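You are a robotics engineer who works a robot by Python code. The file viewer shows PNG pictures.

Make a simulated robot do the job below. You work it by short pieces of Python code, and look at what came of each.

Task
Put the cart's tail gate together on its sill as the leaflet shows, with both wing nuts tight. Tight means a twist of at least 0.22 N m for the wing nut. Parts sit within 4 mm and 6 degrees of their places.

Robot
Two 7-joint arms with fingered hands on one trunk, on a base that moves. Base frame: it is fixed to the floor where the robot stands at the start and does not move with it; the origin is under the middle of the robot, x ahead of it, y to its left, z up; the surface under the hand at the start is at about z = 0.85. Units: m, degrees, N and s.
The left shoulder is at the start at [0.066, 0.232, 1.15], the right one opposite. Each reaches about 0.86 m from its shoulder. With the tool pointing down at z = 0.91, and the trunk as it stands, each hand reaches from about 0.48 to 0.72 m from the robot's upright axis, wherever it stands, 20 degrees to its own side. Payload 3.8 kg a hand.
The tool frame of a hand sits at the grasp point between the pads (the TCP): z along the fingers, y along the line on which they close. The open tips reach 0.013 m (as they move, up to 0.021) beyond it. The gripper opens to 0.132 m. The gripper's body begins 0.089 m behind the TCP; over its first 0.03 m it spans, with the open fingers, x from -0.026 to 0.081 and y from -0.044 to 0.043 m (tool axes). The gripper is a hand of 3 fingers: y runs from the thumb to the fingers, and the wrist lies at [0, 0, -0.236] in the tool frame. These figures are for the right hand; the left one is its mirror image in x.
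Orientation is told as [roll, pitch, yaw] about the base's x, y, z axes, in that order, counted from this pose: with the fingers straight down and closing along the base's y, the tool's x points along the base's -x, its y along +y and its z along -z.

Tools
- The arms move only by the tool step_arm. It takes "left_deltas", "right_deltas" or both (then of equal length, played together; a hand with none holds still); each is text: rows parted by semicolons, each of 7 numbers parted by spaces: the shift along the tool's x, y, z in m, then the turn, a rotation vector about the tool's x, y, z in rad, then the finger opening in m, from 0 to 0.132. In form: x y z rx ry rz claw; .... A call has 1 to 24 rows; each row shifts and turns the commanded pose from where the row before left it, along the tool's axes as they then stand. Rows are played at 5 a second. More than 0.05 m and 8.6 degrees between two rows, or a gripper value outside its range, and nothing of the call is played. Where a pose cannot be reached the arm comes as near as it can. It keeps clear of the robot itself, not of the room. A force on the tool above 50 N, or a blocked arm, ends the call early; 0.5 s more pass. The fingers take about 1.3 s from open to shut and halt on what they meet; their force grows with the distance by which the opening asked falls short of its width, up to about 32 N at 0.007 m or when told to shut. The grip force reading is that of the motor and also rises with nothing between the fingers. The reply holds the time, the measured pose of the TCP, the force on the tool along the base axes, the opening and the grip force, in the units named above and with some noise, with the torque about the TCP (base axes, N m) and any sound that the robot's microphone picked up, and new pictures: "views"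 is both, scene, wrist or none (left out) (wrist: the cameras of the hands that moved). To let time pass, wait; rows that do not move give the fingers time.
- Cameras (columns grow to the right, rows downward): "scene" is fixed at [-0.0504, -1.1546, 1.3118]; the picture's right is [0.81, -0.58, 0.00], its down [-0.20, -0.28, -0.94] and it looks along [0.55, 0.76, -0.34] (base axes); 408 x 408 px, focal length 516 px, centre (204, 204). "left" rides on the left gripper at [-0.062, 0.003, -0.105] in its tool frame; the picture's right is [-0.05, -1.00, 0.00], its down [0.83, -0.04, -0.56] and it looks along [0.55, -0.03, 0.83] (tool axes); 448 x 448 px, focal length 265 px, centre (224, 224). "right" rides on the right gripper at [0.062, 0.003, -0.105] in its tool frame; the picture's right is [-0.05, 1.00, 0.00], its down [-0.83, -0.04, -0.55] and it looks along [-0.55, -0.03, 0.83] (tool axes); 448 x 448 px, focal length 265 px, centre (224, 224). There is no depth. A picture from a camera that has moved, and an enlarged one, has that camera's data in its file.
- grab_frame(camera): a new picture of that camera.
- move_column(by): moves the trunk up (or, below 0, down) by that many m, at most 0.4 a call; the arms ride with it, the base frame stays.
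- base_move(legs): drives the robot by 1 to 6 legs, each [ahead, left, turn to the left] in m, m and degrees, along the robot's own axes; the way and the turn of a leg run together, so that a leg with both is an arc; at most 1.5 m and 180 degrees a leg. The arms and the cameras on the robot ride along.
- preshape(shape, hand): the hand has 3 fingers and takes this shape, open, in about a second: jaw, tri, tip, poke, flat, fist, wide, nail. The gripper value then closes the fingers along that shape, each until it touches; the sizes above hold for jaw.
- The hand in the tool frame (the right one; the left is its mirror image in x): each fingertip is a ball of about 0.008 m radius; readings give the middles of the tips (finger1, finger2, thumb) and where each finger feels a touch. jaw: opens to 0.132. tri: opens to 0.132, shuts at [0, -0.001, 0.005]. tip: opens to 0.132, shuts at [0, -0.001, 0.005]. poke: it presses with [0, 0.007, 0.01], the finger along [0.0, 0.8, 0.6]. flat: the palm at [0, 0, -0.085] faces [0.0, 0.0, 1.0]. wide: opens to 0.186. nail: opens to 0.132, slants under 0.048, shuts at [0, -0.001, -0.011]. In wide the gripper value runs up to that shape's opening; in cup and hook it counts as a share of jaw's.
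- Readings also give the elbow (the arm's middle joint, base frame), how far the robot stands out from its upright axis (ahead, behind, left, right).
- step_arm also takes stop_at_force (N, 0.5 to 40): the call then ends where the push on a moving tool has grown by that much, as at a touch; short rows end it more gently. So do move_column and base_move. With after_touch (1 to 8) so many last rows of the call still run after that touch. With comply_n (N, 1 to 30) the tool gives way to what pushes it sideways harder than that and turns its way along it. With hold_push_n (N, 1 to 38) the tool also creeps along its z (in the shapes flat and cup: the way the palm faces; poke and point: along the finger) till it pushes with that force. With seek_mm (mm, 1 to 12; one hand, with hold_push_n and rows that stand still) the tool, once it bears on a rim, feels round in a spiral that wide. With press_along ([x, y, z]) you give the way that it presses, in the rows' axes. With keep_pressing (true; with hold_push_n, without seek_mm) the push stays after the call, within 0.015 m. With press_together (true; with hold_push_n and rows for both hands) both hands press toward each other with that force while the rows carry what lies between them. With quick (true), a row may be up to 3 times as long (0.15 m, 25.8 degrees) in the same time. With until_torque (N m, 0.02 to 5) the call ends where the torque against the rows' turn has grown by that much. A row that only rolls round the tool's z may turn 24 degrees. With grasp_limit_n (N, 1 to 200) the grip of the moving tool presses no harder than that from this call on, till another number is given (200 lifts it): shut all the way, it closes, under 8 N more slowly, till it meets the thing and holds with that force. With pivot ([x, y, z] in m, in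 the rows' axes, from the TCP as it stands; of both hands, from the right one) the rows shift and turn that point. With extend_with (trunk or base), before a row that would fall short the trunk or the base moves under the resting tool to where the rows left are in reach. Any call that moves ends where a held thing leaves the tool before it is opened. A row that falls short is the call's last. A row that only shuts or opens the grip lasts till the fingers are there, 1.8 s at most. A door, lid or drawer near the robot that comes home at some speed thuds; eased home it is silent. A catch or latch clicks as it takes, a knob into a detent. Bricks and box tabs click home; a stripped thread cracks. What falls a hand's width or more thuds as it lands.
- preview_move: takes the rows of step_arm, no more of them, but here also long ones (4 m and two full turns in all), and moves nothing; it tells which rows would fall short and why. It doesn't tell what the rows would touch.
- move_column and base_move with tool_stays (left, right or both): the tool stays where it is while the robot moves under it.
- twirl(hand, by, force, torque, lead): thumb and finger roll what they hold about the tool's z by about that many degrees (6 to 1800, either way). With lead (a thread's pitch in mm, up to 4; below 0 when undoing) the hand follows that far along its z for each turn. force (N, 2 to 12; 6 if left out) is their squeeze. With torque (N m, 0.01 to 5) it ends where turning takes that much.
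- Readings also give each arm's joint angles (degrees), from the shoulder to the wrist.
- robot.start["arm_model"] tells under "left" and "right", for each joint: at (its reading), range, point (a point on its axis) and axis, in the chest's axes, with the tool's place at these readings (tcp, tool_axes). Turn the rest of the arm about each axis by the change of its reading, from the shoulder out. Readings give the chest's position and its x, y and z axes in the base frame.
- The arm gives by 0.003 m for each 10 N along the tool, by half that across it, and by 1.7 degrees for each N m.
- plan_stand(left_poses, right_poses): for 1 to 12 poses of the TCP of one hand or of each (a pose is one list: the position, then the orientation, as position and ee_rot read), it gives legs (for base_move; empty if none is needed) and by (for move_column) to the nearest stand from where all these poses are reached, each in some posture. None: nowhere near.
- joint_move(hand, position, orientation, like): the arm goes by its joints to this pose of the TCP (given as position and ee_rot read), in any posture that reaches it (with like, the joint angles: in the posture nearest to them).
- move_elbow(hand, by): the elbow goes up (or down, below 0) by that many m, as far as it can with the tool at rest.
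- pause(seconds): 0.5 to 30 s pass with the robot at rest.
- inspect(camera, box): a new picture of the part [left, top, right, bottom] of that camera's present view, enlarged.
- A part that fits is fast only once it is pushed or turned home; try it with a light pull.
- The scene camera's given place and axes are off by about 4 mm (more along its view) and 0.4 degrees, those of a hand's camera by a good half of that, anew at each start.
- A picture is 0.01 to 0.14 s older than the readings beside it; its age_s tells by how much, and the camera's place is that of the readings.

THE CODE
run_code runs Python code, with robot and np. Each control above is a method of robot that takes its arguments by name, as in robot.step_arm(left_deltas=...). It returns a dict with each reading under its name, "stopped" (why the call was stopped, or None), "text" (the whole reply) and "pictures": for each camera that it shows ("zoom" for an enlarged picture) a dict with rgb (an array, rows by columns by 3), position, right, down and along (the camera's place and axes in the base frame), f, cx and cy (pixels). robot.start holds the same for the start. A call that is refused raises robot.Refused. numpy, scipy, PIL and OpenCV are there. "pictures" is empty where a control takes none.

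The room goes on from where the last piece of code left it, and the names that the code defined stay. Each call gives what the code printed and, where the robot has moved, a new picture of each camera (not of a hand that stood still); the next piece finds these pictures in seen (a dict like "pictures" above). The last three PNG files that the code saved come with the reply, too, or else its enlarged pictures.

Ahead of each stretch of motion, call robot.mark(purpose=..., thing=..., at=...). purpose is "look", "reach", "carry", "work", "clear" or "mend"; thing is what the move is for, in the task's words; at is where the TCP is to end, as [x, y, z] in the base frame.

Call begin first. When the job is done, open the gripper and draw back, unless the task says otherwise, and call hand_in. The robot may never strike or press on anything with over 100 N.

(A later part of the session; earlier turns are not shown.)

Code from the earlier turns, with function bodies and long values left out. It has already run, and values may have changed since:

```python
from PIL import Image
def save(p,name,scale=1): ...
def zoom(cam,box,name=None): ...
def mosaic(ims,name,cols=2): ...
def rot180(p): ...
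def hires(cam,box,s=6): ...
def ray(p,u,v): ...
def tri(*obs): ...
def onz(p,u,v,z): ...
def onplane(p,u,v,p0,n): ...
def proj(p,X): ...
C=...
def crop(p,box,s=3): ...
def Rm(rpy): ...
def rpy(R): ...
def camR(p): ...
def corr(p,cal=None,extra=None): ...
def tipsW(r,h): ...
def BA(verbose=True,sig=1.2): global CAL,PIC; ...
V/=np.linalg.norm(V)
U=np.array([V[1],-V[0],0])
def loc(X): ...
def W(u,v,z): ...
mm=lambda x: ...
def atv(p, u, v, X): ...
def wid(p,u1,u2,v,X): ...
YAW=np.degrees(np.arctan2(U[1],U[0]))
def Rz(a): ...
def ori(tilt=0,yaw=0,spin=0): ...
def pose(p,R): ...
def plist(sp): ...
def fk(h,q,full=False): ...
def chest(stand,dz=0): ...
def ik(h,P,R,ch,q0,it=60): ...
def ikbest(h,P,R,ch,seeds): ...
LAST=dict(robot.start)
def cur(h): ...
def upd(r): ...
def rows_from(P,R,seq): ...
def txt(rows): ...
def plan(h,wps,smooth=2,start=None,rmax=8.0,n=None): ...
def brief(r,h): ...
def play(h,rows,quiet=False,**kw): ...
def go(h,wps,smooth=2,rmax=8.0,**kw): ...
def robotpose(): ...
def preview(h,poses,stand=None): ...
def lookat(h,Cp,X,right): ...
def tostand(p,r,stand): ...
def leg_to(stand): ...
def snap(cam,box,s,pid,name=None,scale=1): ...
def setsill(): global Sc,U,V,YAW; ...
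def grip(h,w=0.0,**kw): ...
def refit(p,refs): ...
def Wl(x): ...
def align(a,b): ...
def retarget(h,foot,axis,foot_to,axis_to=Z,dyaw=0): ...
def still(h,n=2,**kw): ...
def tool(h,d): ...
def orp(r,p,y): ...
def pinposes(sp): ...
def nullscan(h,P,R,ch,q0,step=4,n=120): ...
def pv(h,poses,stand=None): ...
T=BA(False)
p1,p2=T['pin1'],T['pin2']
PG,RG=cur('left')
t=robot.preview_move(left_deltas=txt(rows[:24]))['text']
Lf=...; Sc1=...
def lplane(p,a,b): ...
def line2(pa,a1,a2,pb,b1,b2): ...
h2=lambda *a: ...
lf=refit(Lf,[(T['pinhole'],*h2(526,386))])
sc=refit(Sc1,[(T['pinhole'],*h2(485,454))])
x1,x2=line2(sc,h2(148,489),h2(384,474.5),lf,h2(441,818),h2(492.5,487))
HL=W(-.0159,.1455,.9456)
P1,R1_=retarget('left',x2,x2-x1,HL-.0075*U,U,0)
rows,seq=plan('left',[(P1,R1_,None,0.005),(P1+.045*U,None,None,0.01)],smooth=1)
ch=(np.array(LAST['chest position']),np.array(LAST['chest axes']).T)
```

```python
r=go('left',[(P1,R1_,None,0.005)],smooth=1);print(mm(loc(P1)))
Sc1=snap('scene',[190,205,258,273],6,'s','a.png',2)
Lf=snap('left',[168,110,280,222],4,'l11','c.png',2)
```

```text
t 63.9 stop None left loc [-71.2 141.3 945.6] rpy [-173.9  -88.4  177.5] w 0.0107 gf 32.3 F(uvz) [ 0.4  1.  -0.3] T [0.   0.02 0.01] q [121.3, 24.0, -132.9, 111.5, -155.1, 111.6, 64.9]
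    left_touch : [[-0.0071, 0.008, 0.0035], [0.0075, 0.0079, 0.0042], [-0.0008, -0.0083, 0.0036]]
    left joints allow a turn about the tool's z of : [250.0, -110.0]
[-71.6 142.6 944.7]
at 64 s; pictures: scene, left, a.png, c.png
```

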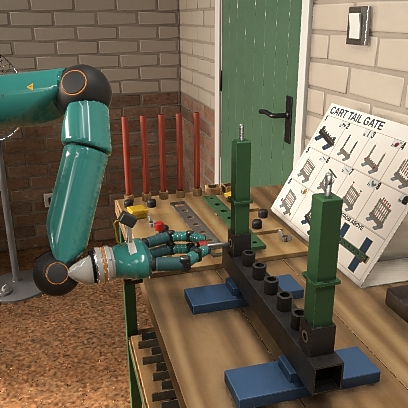

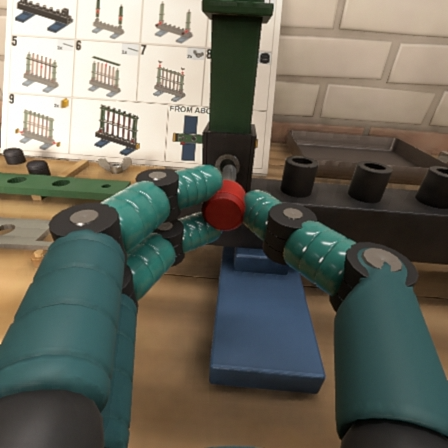

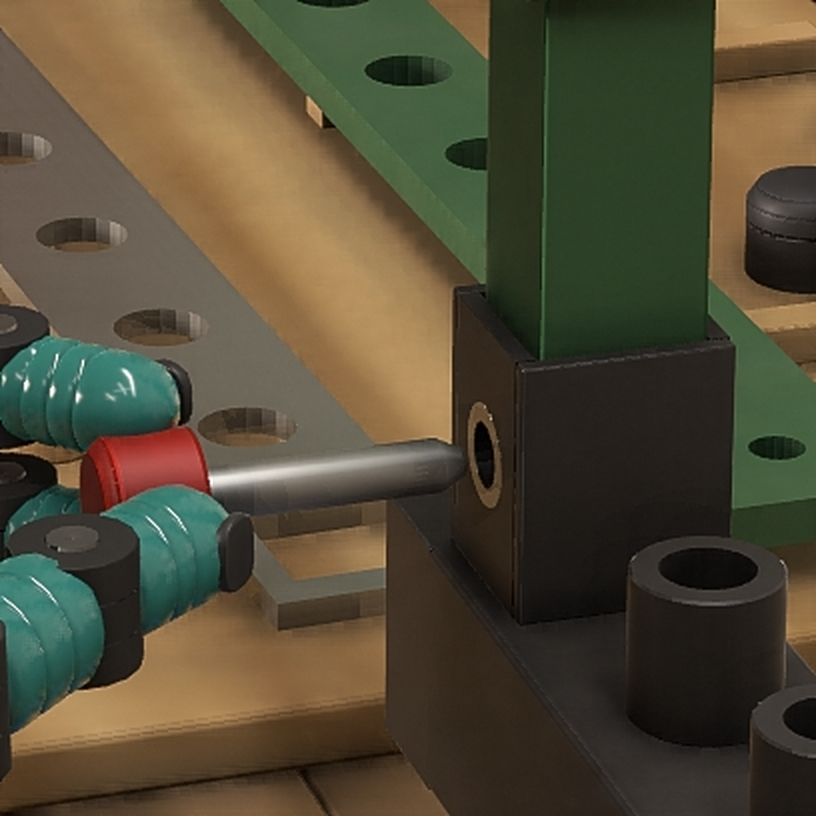

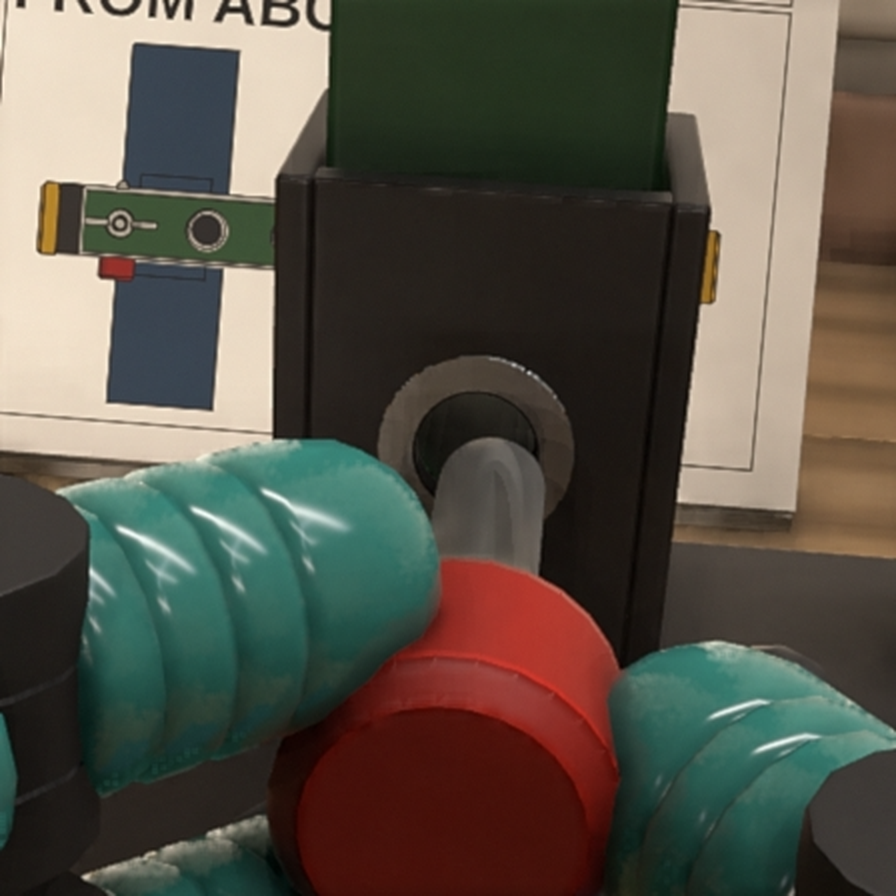

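```python
lf=refit(Lf,[(T['pinhole'],*h2(476,450))]);sc=refit(Sc1,[(T['pinhole'],*h2(485,454))]);print(lf['shift'])
x1,x2=line2(sc,h2(210,496),h2(441,464),lf,h2(441,818),h2(491.5,487))
print(mm(loc(x1)),mm(loc(x2)),np.degrees(Rz(-YAW)@(x2-x1)/np.linalg.norm(x2-x1)))
d=HL-x2;d-=U*(d@U);print(mm(Rz(-YAW)@d))
if np.linalg.norm(d)<0.003:
    P,R=cur('left');P2=P+d
    robot.mark(purpose='work',thing='first pin',at=[float(x) for x in P2+.042*U])
    r=go('left',[(P2,None,None,0.001),(P2+.010*U,None,None,0.003),(P2+.040*U,None,None,0.004)],smooth=0.5,stop_at_force=6)
    Sc1=snap('scene',[190,205,258,273],6,'s','a.png',2)
    Lf=snap('left',[168,110,280,222],4,'l11','c.png',2)
```

```text
[ 5.5754 -4.4529]
[-57.6 144.  944.8] [-23.1 143.8 945.6] [57.2801 -0.2716  1.3143]
[ 0.   1.7 -0. ]
t 67.0 stop stopped in row 13 (left hand): the force on the tool changed by as much as was asked; the commanded pose now lies on the row's line, as far along as the tool got left loc [-42.7 143.3 944.6] rpy [-174.3  -88.3  178.1] w 0.0111 gf 32.1 F(uvz) [-0.8 -1.5  0.5] T [-0.01  0.02 -0.06] q [124.3, 21.6, -138.5, 107.1, -152.0, 104.6, 68.6]
    left_touch : [[-0.0082, 0.0074, 0.0044], [0.0076, 0.0077, 0.0041], [-0.0015, -0.0091, 0.0025]]
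    left joints allow a turn about the tool's z of : [250.0, -110.0]
    stopped in row 13 (left hand) : the force on the tool changed by as much as was asked; the commanded pose now lies on the row's line, as far along as the tool got
at 67 s; pictures: scene, left, a.png, c.png
```

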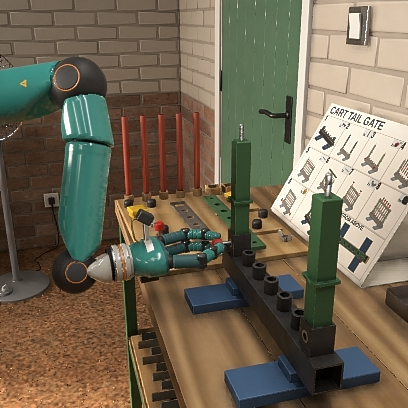

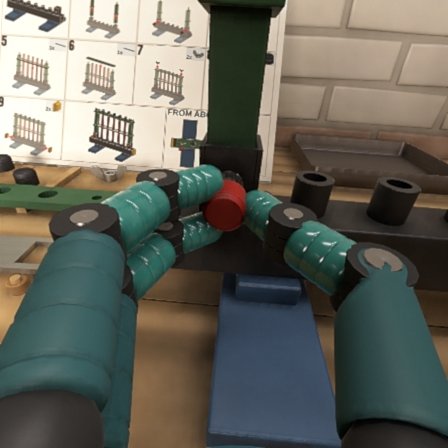

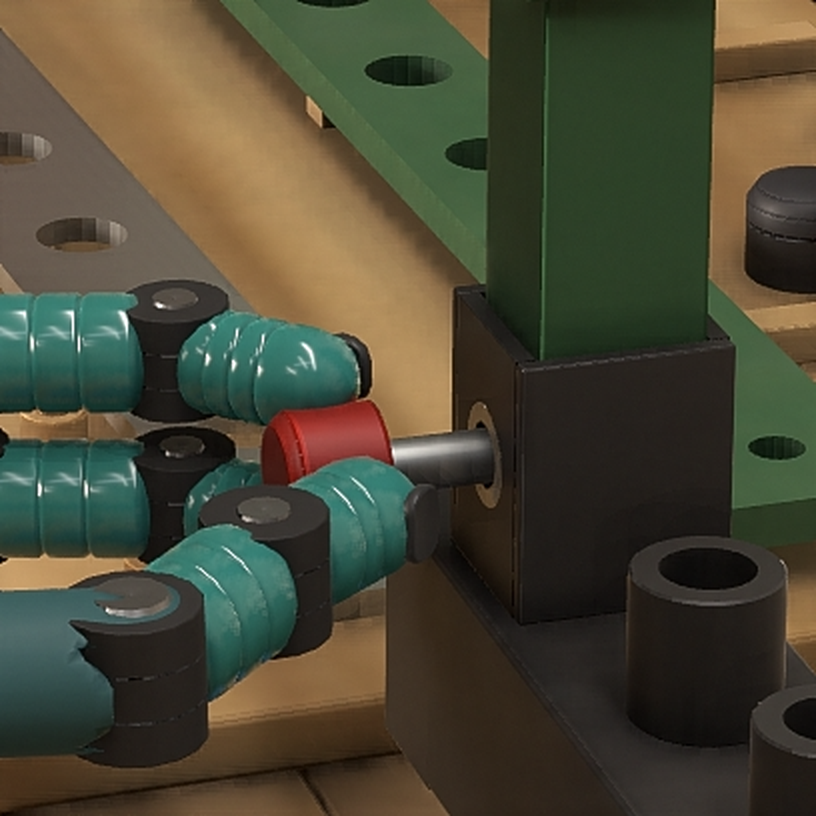

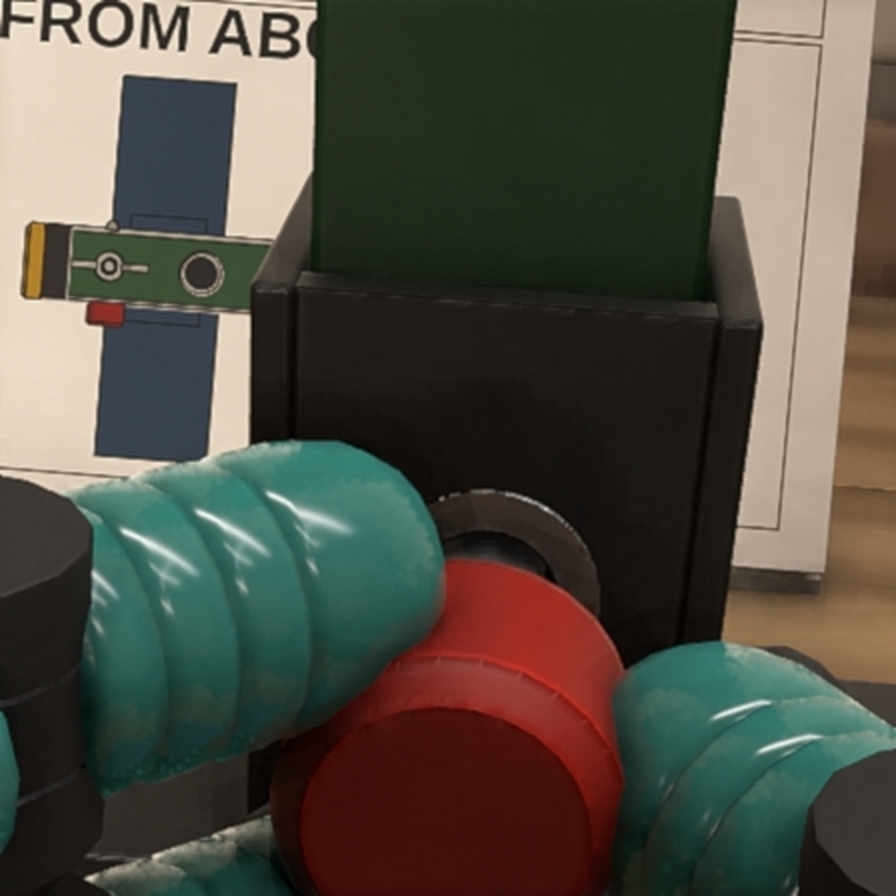

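```python
P,R=cur('left')
r=go('left',[(P+.015*U-.0005*V,None,None,0.002)],smooth=0.5,stop_at_force=12)
Sc1=snap('scene',[190,205,258,273],6,'s','a.png',2)
```

```text
t 69.2 stop None left loc [-31.8 142.3 945.2] rpy [-176.5  -88.3 -179.5] w 0.0112 gf 31.9 F(uvz) [-7.4 -0.3  0.6] T [0.02 0.02 0.04] q [124.0, 22.0, -138.9, 104.8, -152.6, 102.4, 67.7]
    left_touch : [[-0.0077, 0.0076, 0.0033], [0.0087, 0.0069, 0.004], [-0.0009, -0.0076, 0.0026]]
    left joints allow a turn about the tool's z of : [240.0, -110.0]
at 69 s; pictures: scene, left, a.png
```

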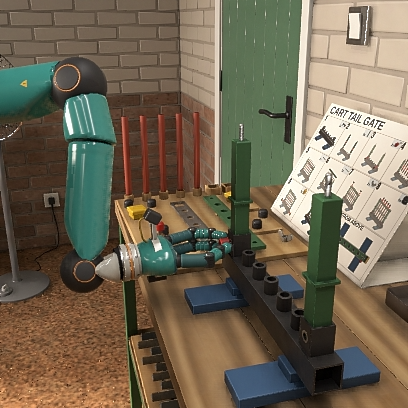

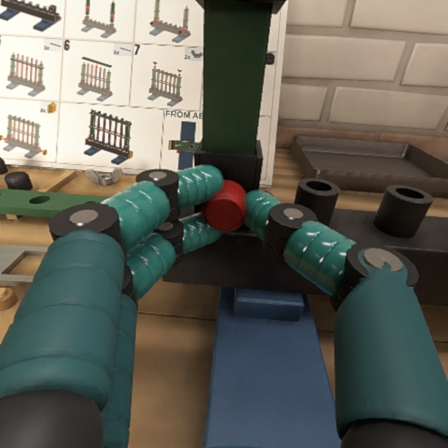

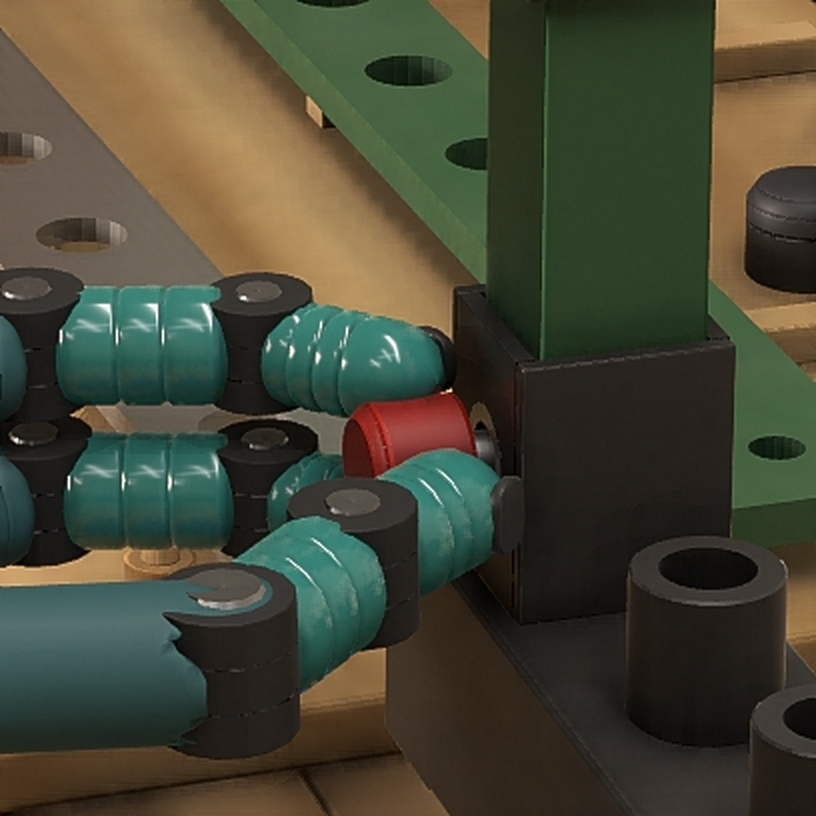

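```python
r=still('left',6,hold_push_n=13,press_along=tool('left',U))
Sc1=snap('scene',[190,205,258,273],6,'s','a.png',2)
```

```text
t 70.6 stop None left loc [-28.8 142.6 945.2] rpy [-177.8  -88.4 -178.3] w 0.0119 gf 31.7 F(uvz) [-13.2  -0.    2. ] T [-0.02  0.06  0.04] q [124.0, 22.1, -139.0, 104.4, -152.8, 101.8, 67.4]
    left_mean force : [-9.35, 4.37, 1.0]
    left_touch : [[-0.0077, 0.0074, 0.0032], [0.0093, 0.0067, 0.0049], [0.0004, -0.008, 0.0041]]
    right_mean force : [-0.01, -0.09, 0.11]
    left joints allow a turn about the tool's z of : [240.0, -110.0]
at 71 s; pictures: scene, a.png
```

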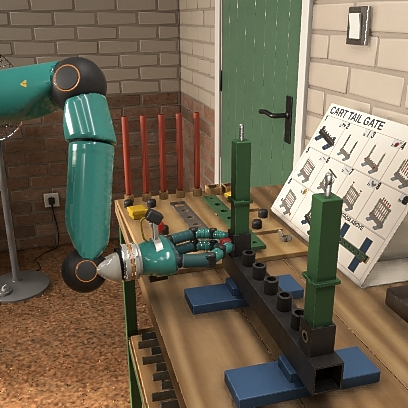

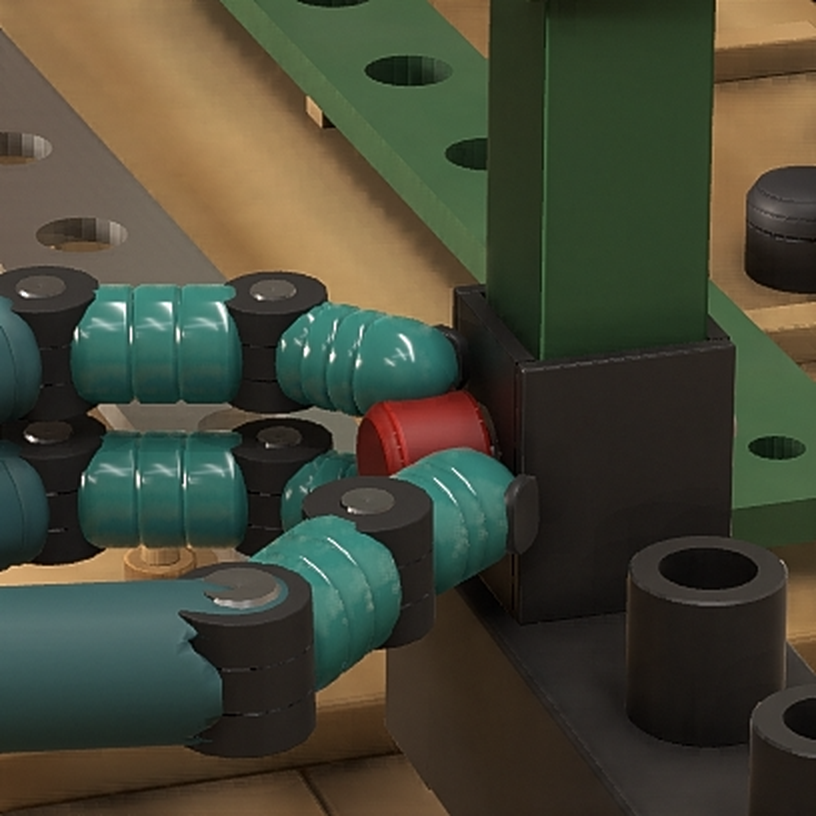

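```python
import cv2
def overlay(p,polys,name,scale=2,pc=None):
    q=pc or corr(p);im=cv2.resize(p['rgb'],None,fx=scale,fy=scale,interpolation=cv2.INTER_CUBIC)
    for pts,col in polys:
        uv=np.array([proj(q,x)*scale for x in pts]);cv2.polylines(im,[np.round((uv-.5)*16).astype(np.int32)],False,col,1,cv2.LINE_AA,4)
    Image.fromarray(im).save(name);return im
def circ(c,n,r):
    n=np.array(n,float);a=np.cross(n,[0.3,0.5,0.81]);a/=np.linalg.norm(a);b=np.cross(n,a);return [c+r*(a*np.cos(t)+b*np.sin(t)) for t in np.linspace(0,2*np.pi,49)]
G=(0,255,0);Y=(255,255,0);Cy=(0,255,255)
overlay(Sc1,[(circ(HL,U,.010),G),(circ(HL-.013*U,U,.010),G),(circ(HL-.015*U,U,.008),Y)],'a.png',3);
```

```text
at 71 s; pictures: a.png
```

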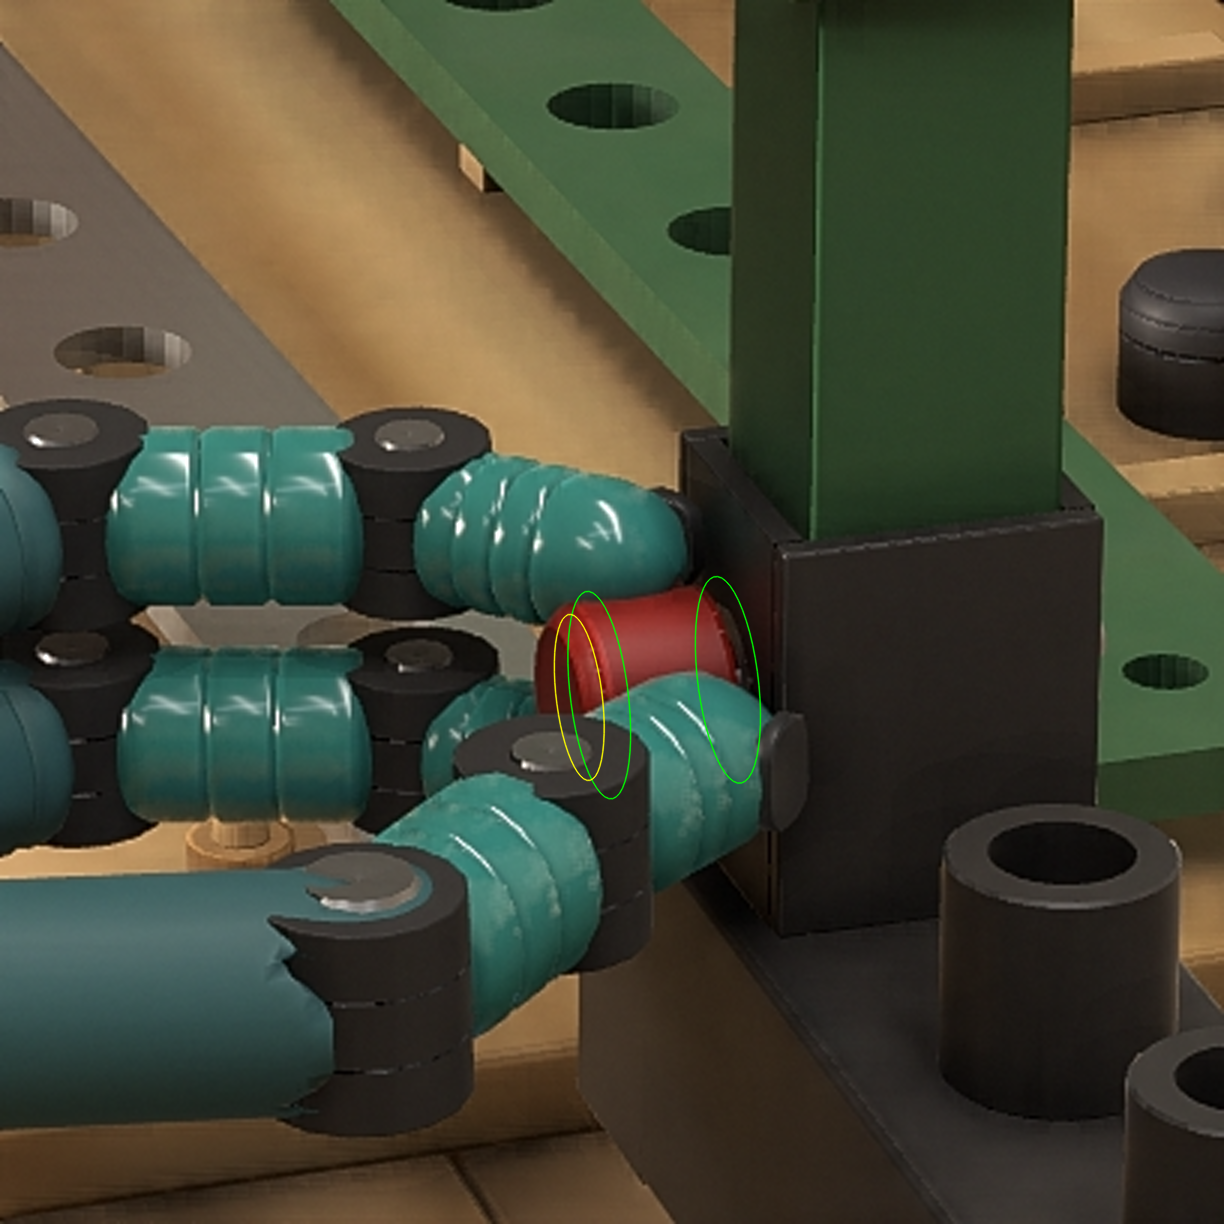

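```python
P,R=cur('left');b=list(R.T@(-.0085*U))
r=play('left',[[0,0,0,0,0,0,.028],b+[0,0,0,.028],[0,0,0,0,0,0,0]])
r=still('left',7,hold_push_n=13,press_along=tool('left',U))
Sc1=snap('scene',[190,205,258,273],6,'s')
overlay(Sc1,[(circ(HL,U,.010),G),(circ(HL-.013*U,U,.010),G),(circ(HL-.015*U,U,.008),Y)],'a.png',3);
```

```text
t 73.1 stop None left loc [-30.4 141.5 945.6] rpy [-175.   -88.3  178.9] w 0.0118 gf 22.3 F(uvz) [ 0.9 -0.7 -0.1] T [ 0.05 -0.01  0.02] q [124.1, 22.0, -138.8, 104.8, -152.6, 102.4, 67.6]
    left_touch : [[-0.007, 0.0098, 0.0038], [0.007, 0.0088, 0.0057], [-0.0005, -0.0074, 0.0043]]
    left joints allow a turn about the tool's z of : [240.0, -110.0]
t 74.7 stop None left loc [-29.6 140.8 945.1] rpy [-177.4  -88.5 -178.8] w 0.0118 gf 32.1 F(uvz) [-13.   -0.6   1.1] T [-0.01  0.04  0.06] q [124.0, 22.1, -138.8, 104.3, -152.7, 101.7, 67.2]
    left_mean force : [-10.14, 3.24, 1.17]
    left_touch : [[-0.0082, 0.0098, 0.0042], [0.0102, 0.0095, 0.0061], [-0.0002, -0.0074, 0.0051]]
    right_mean force : [-0.15, 0.08, -0.12]
    left joints allow a turn about the tool's z of : [240.0, -110.0]
at 75 s; pictures: scene, a.png
```

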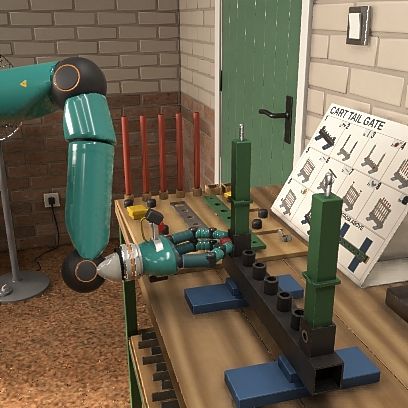

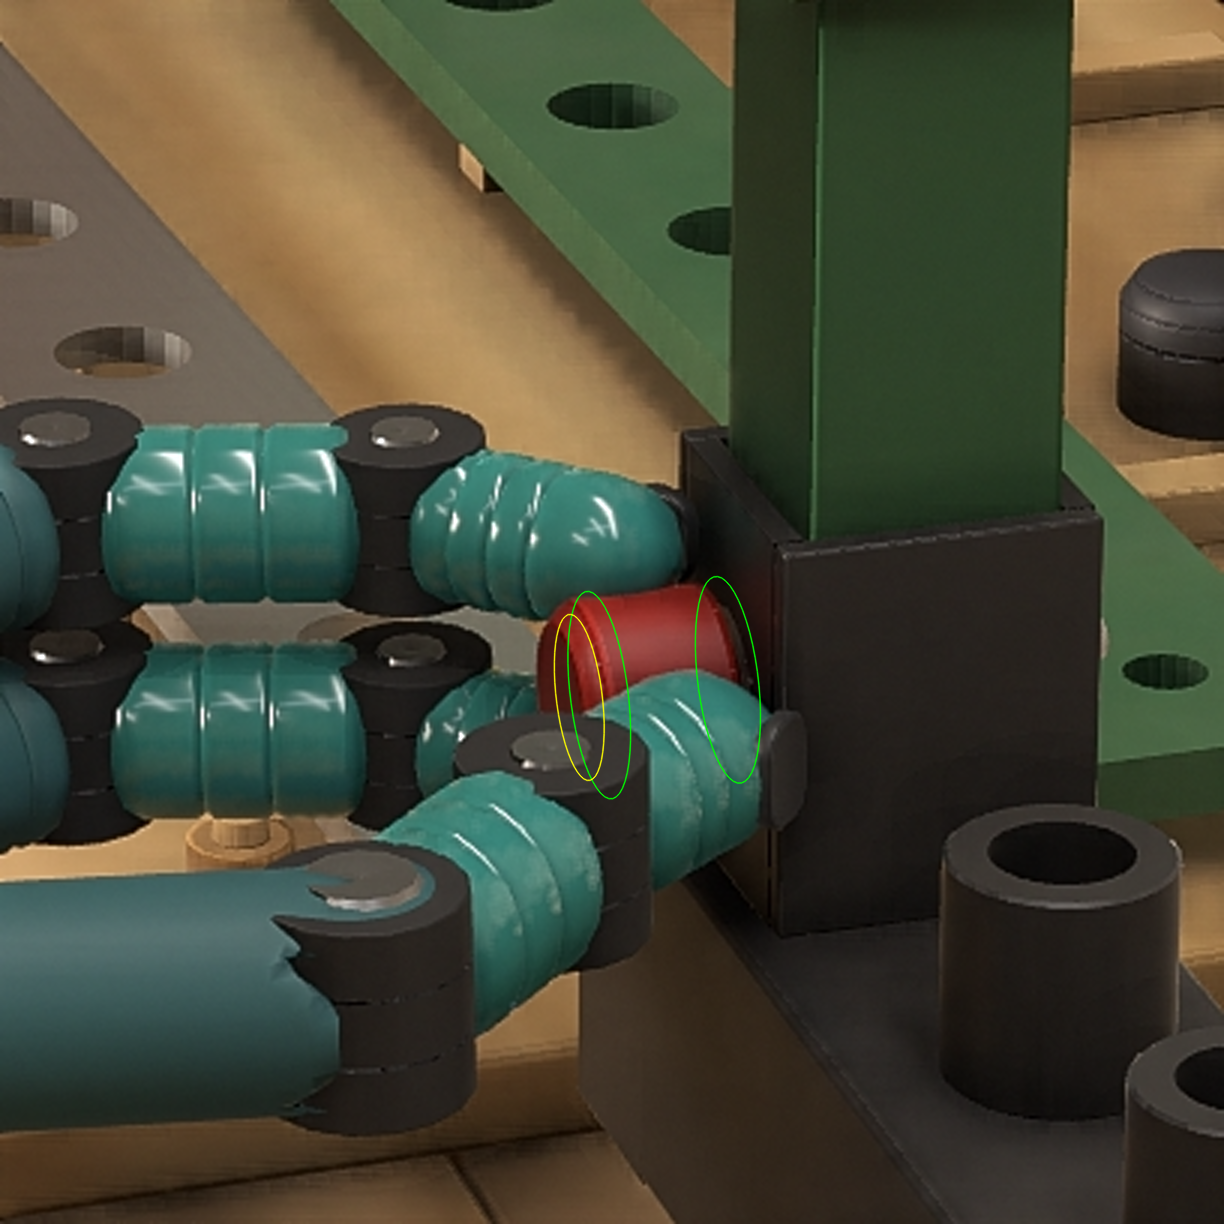

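```python
robot.mark(purpose='clear',thing='first pin',at=[float(x) for x in W(-.06,.143,.9456)])
P,R=cur('left');b=list(R.T@(-.016*U))
r=play('left',[[0,0,0,0,0,0,.036],b+[0,0,0,.036],b+[0,0,0,.036]])
Sc1=snap('scene',[190,205,258,273],6,'s')
Image.fromarray(crop(Sc1,(150,150,400,320),5)).save('a.png')
Lf=snap('left',[186,130,260.6,204.6],6,'l11','c.png',2)
```

```text
t 76.6 stop None left loc [-56.  141.2 945.4] rpy [-177.2  -88.5 -178.8] w 0.0375 gf 0.1 F(uvz) [0.4 0.  0.5] T [-0.04  0.01  0.03] q [124.2, 21.3, -137.4, 108.8, -151.4, 106.6, 68.5]
    left joints allow a turn about the tool's z of : [250.0, -110.0]
at 77 s; pictures: scene, left, a.png, c.png
```

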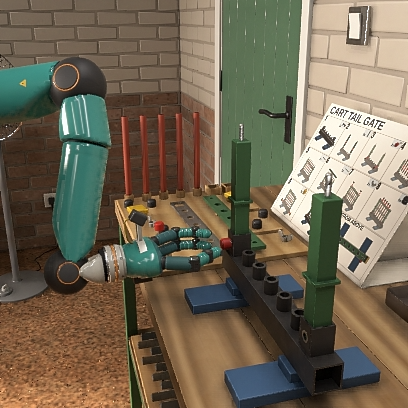

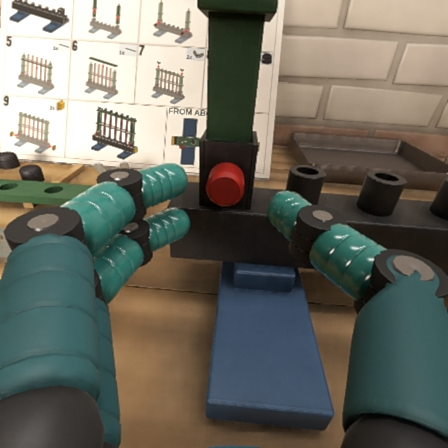

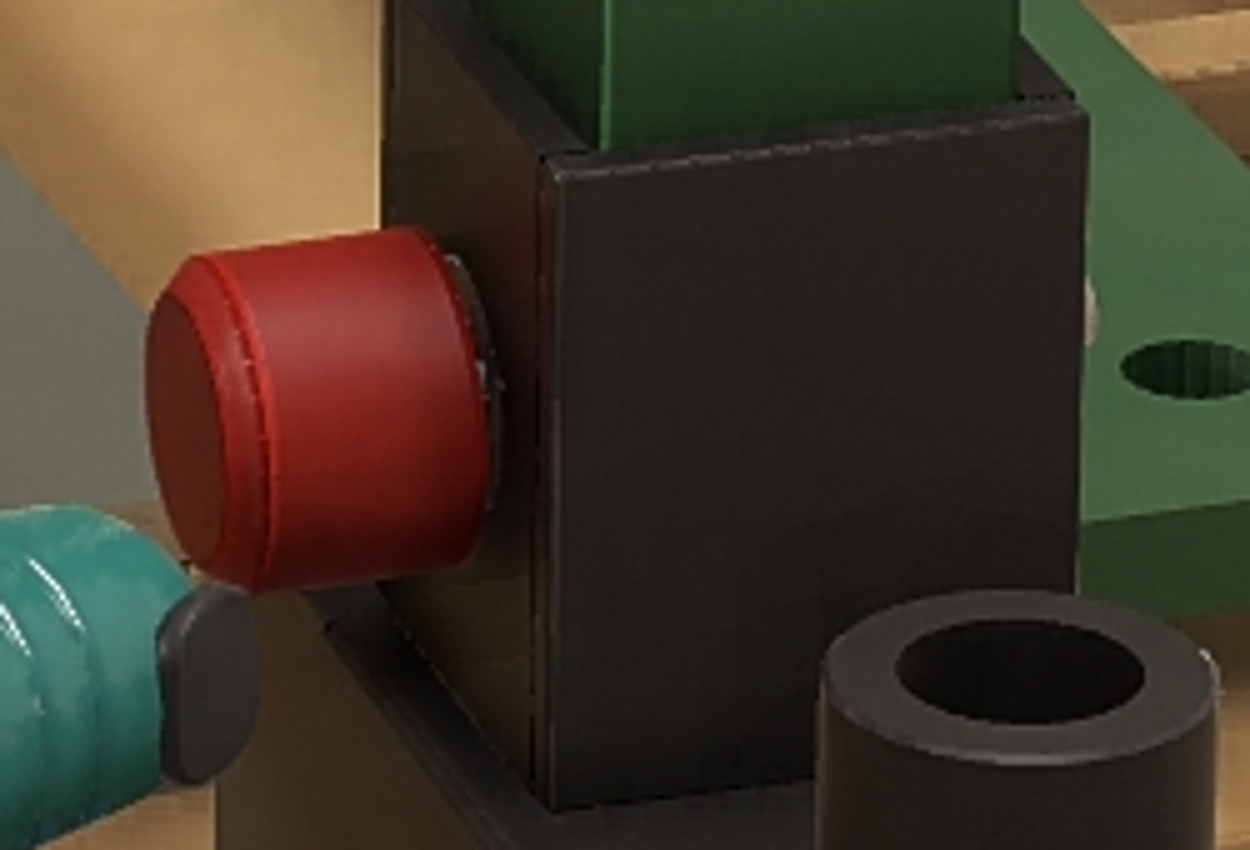

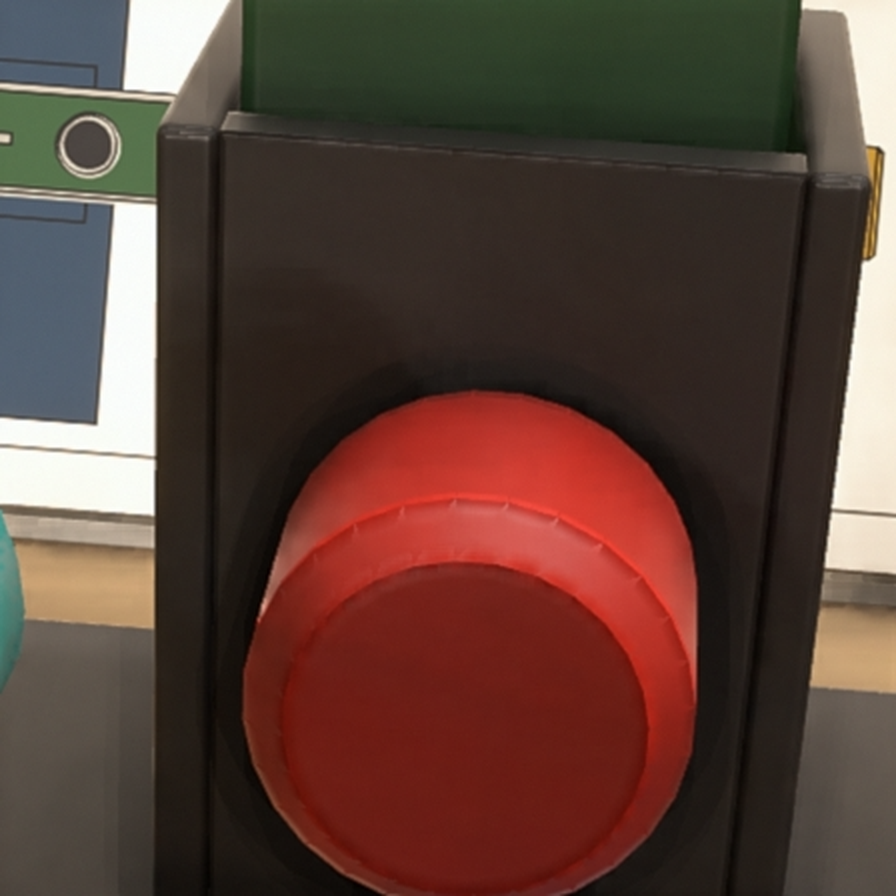

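```python
robot.mark(purpose='work',thing='first pin',at=[float(x) for x in W(-.044,.152,.9456)])
P,R=cur('left');b=list(R.T@(W(-.052,.152,.9456)-P))
r=play('left',[list(np.array(b)/2)+[0,0,0,.012],list(np.array(b)/2)+[0,0,0,0.0],[0,0,0,0,0,0,0.0]]);print(r['left_fingertips'])
print(mm([loc(x) for x in tipsW(LAST,'left')]))
```

```text
t 77.7 stop None left loc [-50.4 152.3 945. ] rpy [-177.2  -88.6 -178.8] w 0.0185 gf 0.1 F(uvz) [-0.3 -0.2  0.2] T [0.03 0.   0.01] q [124.2, 22.6, -138.6, 109.6, -152.5, 106.2, 69.2]
    left joints allow a turn about the tool's z of : [250.0, -110.0]
[[-0.0117, 0.0171, 0.0046], [0.0124, 0.016, 0.0046], [0.0003, -0.017, 0.0042]]
[[-47.3 169.7 956.8]
 [-46.7 168.6 932.7]
 [-45.1 135.6 944.8]]
at 78 s; pictures: scene, left
```

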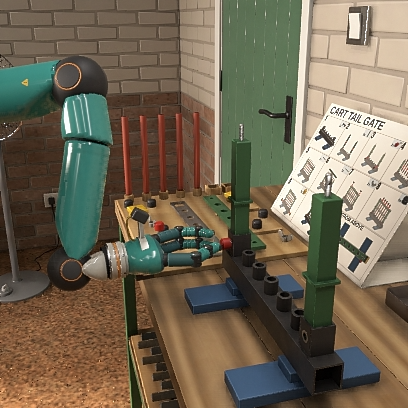

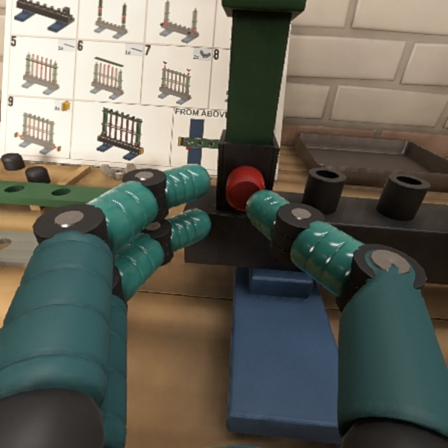

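```python
r=still('left',1);print(r['left_fingertips']);print(mm([loc(x) for x in tipsW(LAST,'left')]))
```

```text
t 79.0 stop None left loc [-50.4 152.4 945. ] rpy [-177.1  -88.4 -178.8] w 0.0 gf 32.5 F(uvz) [ 0.4 -0.5  1.3] T [-0.01  0.02  0.  ] q [124.2, 22.6, -138.5, 109.5, -152.5, 106.2, 69.2]
    left_mean force : [0.03, 0.0, 0.05]
    right_mean force : [0.23, -0.11, 0.04]
    left joints allow a turn about the tool's z of : [250.0, -110.0]
[[-0.012, 0.0009, 0.0029], [0.012, 0.0013, 0.0038], [-0.0001, -0.0019, 0.002]]
[[-47.9 153.5 957.1]
 [-46.4 154.  933.1]
 [-48.3 150.7 945.2]]
at 79 s; pictures: scene, left
```

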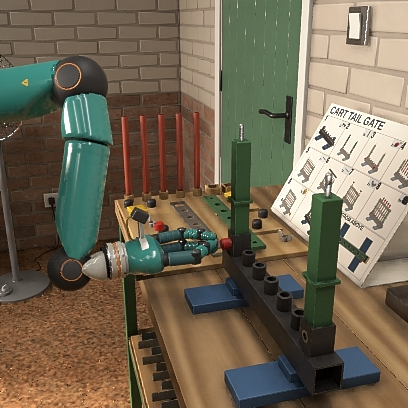

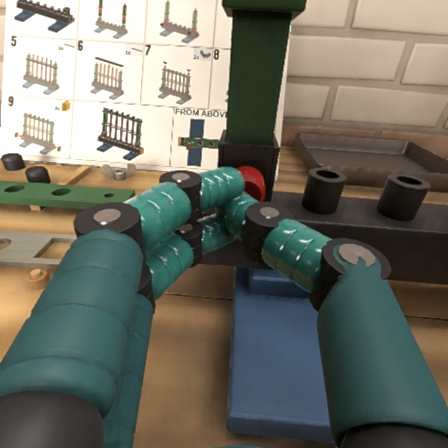

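```python
P,R=cur('left');b=R.T@(-.0045*V+.003*U)
r=play('left',[list(b)+[0,0,0,0]]+[[0,0,0,0,0,0,0]]*8,hold_push_n=14,press_along=tool('left',U))
Sc1=snap('scene',[190,205,258,273],6,'s')
Image.fromarray(crop(Sc1,(150,150,400,320),5)).save('a.png')
```

```text
t 81.2 stop None left loc [-42.1 147.2 945.1] rpy [ 178.6  -88.5 -174.7] w 0.0 gf 32.0 F(uvz) [-13.9   4.2   0.8] T [-0.03 -0.01 -0.01] q [124.0, 22.6, -138.6, 107.4, -152.8, 104.2, 68.1]
    left_mean force : [-10.25, 7.2, 1.44]
    right_mean force : [-0.02, 0.2, -0.17]
    left joints allow a turn about the tool's z of : [240.0, -110.0]
    heard : snap
at 81 s; pictures: scene, left, a.png
```

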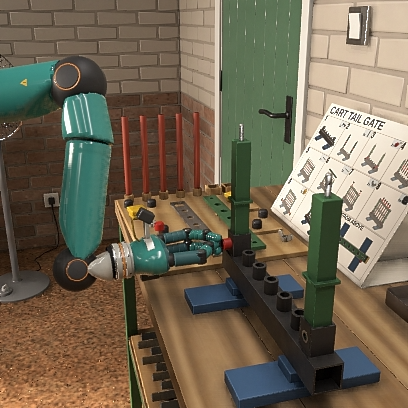

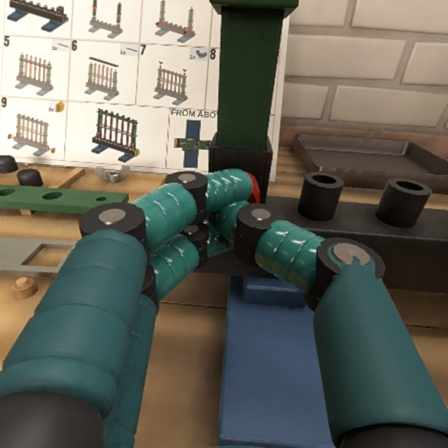

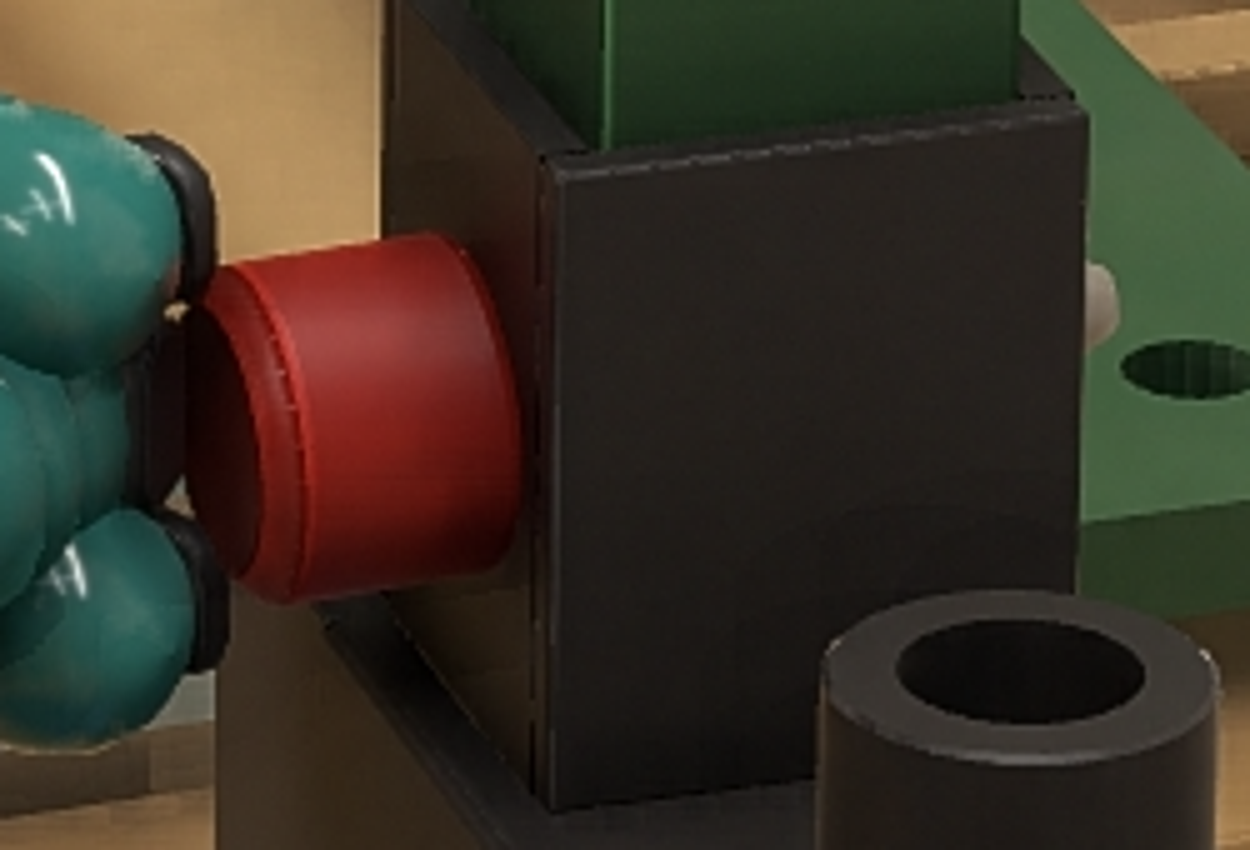

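```python
robot.mark(purpose='reach',thing='second pin',at=[float(x) for x in p2])
P,R=cur('left');GP=p2+[0,0,.002]-.0007*V
r=go('left',[(P-.045*U,R,0.02,0.02),(W(-.105,.22,.985),ori(50),0.04,0.035),(GP+[0,0,.06],ori(0),0.038,0.035),(GP+[0,0,.012],ori(0),0.036,0.02)])
Li=snap('left',[168,140,280,252],4,'l12','a.png',2);print(proj(corr(Li),p2)*2)
```

```text
t 85.2 stop None left loc [-97.7 343.3 930.3] rpy [-0.1 -0.2 -0. ] w 0.0356 gf 0.0 F(uvz) [ 0.  -0.3  1. ] T [-0.03  0.01 -0.01] q [130.1, 77.4, -121.9, 99.3, -67.4, 65.9, -39.7]
    left joints allow a turn about the tool's z of : [130.0, -220.0]
[465.0266 568.076 ]
at 85 s; pictures: scene, left, a.png
```

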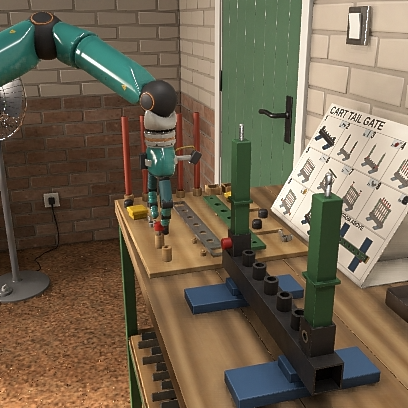

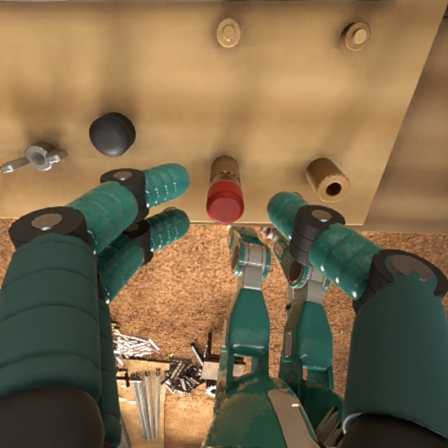

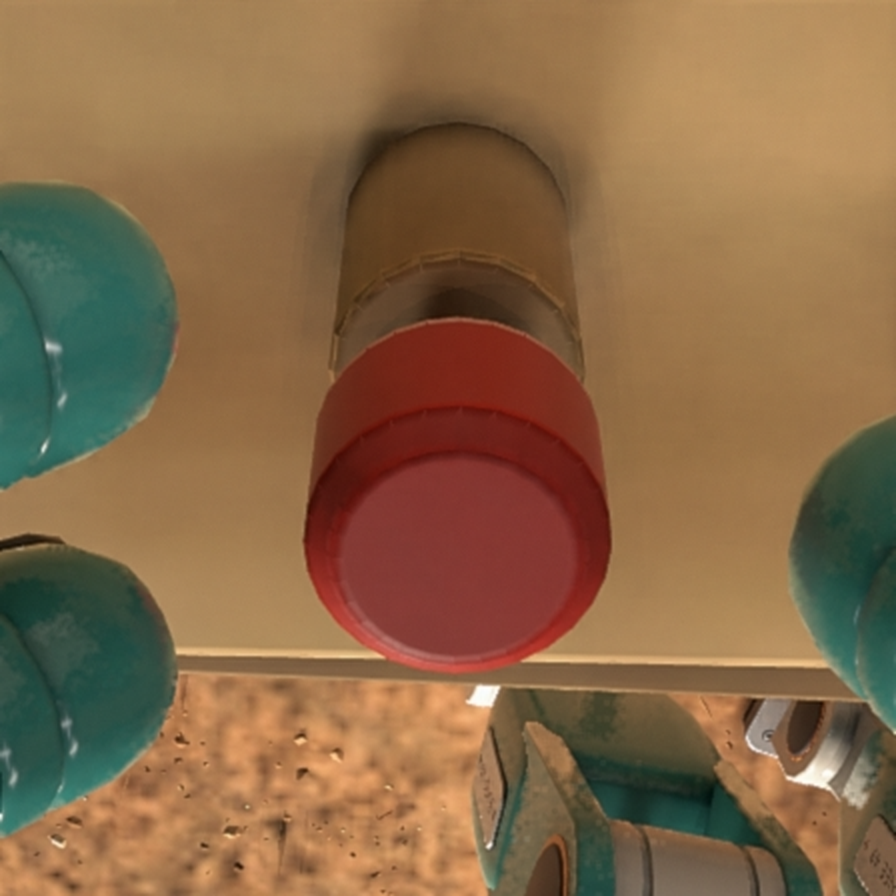

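```python
x=onz(corr(Li),458/2,553/2,.9161);print(mm(loc(x)),mm(loc(p2)))
C['pin2'].append((Li,458/2,553/2))
Lw=snap('left',[0,90,150,240],6,'l12','b.png')
GP=x+[0,0,.0018]-.0008*V
r=go('left',[(GP+[0,0,.004],ori(0),0.032,0.006),(GP,None,0.03,0.004)],smooth=0.7)
P,R=cur('left');d=GP-P;print(mm(d))
r=play('left',([list(R.T@d)+[0,0,0,0.027]] if np.linalg.norm(d)>0.0012 else [])+[[0,0,0,0,0,0,0.0]]);print(r['left_fingertips'])
PG,RG=cur('left')
Li=snap('left',[168,140,280,252],4,'l13','a.png',2)
```

```text
[-103.7  343.2  916.1] [-104.8  342.6  916. ]
tile off 1 1 1.199999999999818 0.5 1589.3 1587.2
tile off 0 2 0.0 0.6000000000000227 1587.2 1587.2
tile off 1 2 0.2999999999999545 0.6000000000000227 1587.2 1587.2
tile off 2 2 0.599999999999909 0.6000000000000227 1587.2 1587.2
t 86.4 stop None left loc [-104.4  341.2  917.8] rpy [-0.1 -0.2 -0. ] w 0.0295 gf 0.0 F(uvz) [-0.5 -0.2 -0.4] T [-0.02  0.02  0.  ] q [129.0, 77.4, -122.3, 101.3, -68.9, 64.0, -37.9]
    left joints allow a turn about the tool's z of : [130.0, -210.0]
[1.  0.8 0.1]
t 88.0 stop None left loc [-104.   342.6  917.3] rpy [-0.  -0.2 -0. ] w 0.0115 gf 21.9 F(uvz) [-0.9  1.   0.2] T [ 0.01  0.   -0.02] q [129.0, 77.6, -122.3, 101.3, -69.0, 64.0, -38.0]
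    left_touch : [[-0.0069, 0.0072, 0.0053], [0.0091, 0.0104, 0.0046], [0.0012, -0.0068, 0.0036]]
    left joints allow a turn about the tool's z of : [130.0, -210.0]
[[-0.0123, 0.0107, 0.0051], [0.0124, 0.0141, 0.0051], [-0.0001, -0.0128, 0.0033]]
at 88 s; pictures: scene, left, b.png, a.png
```

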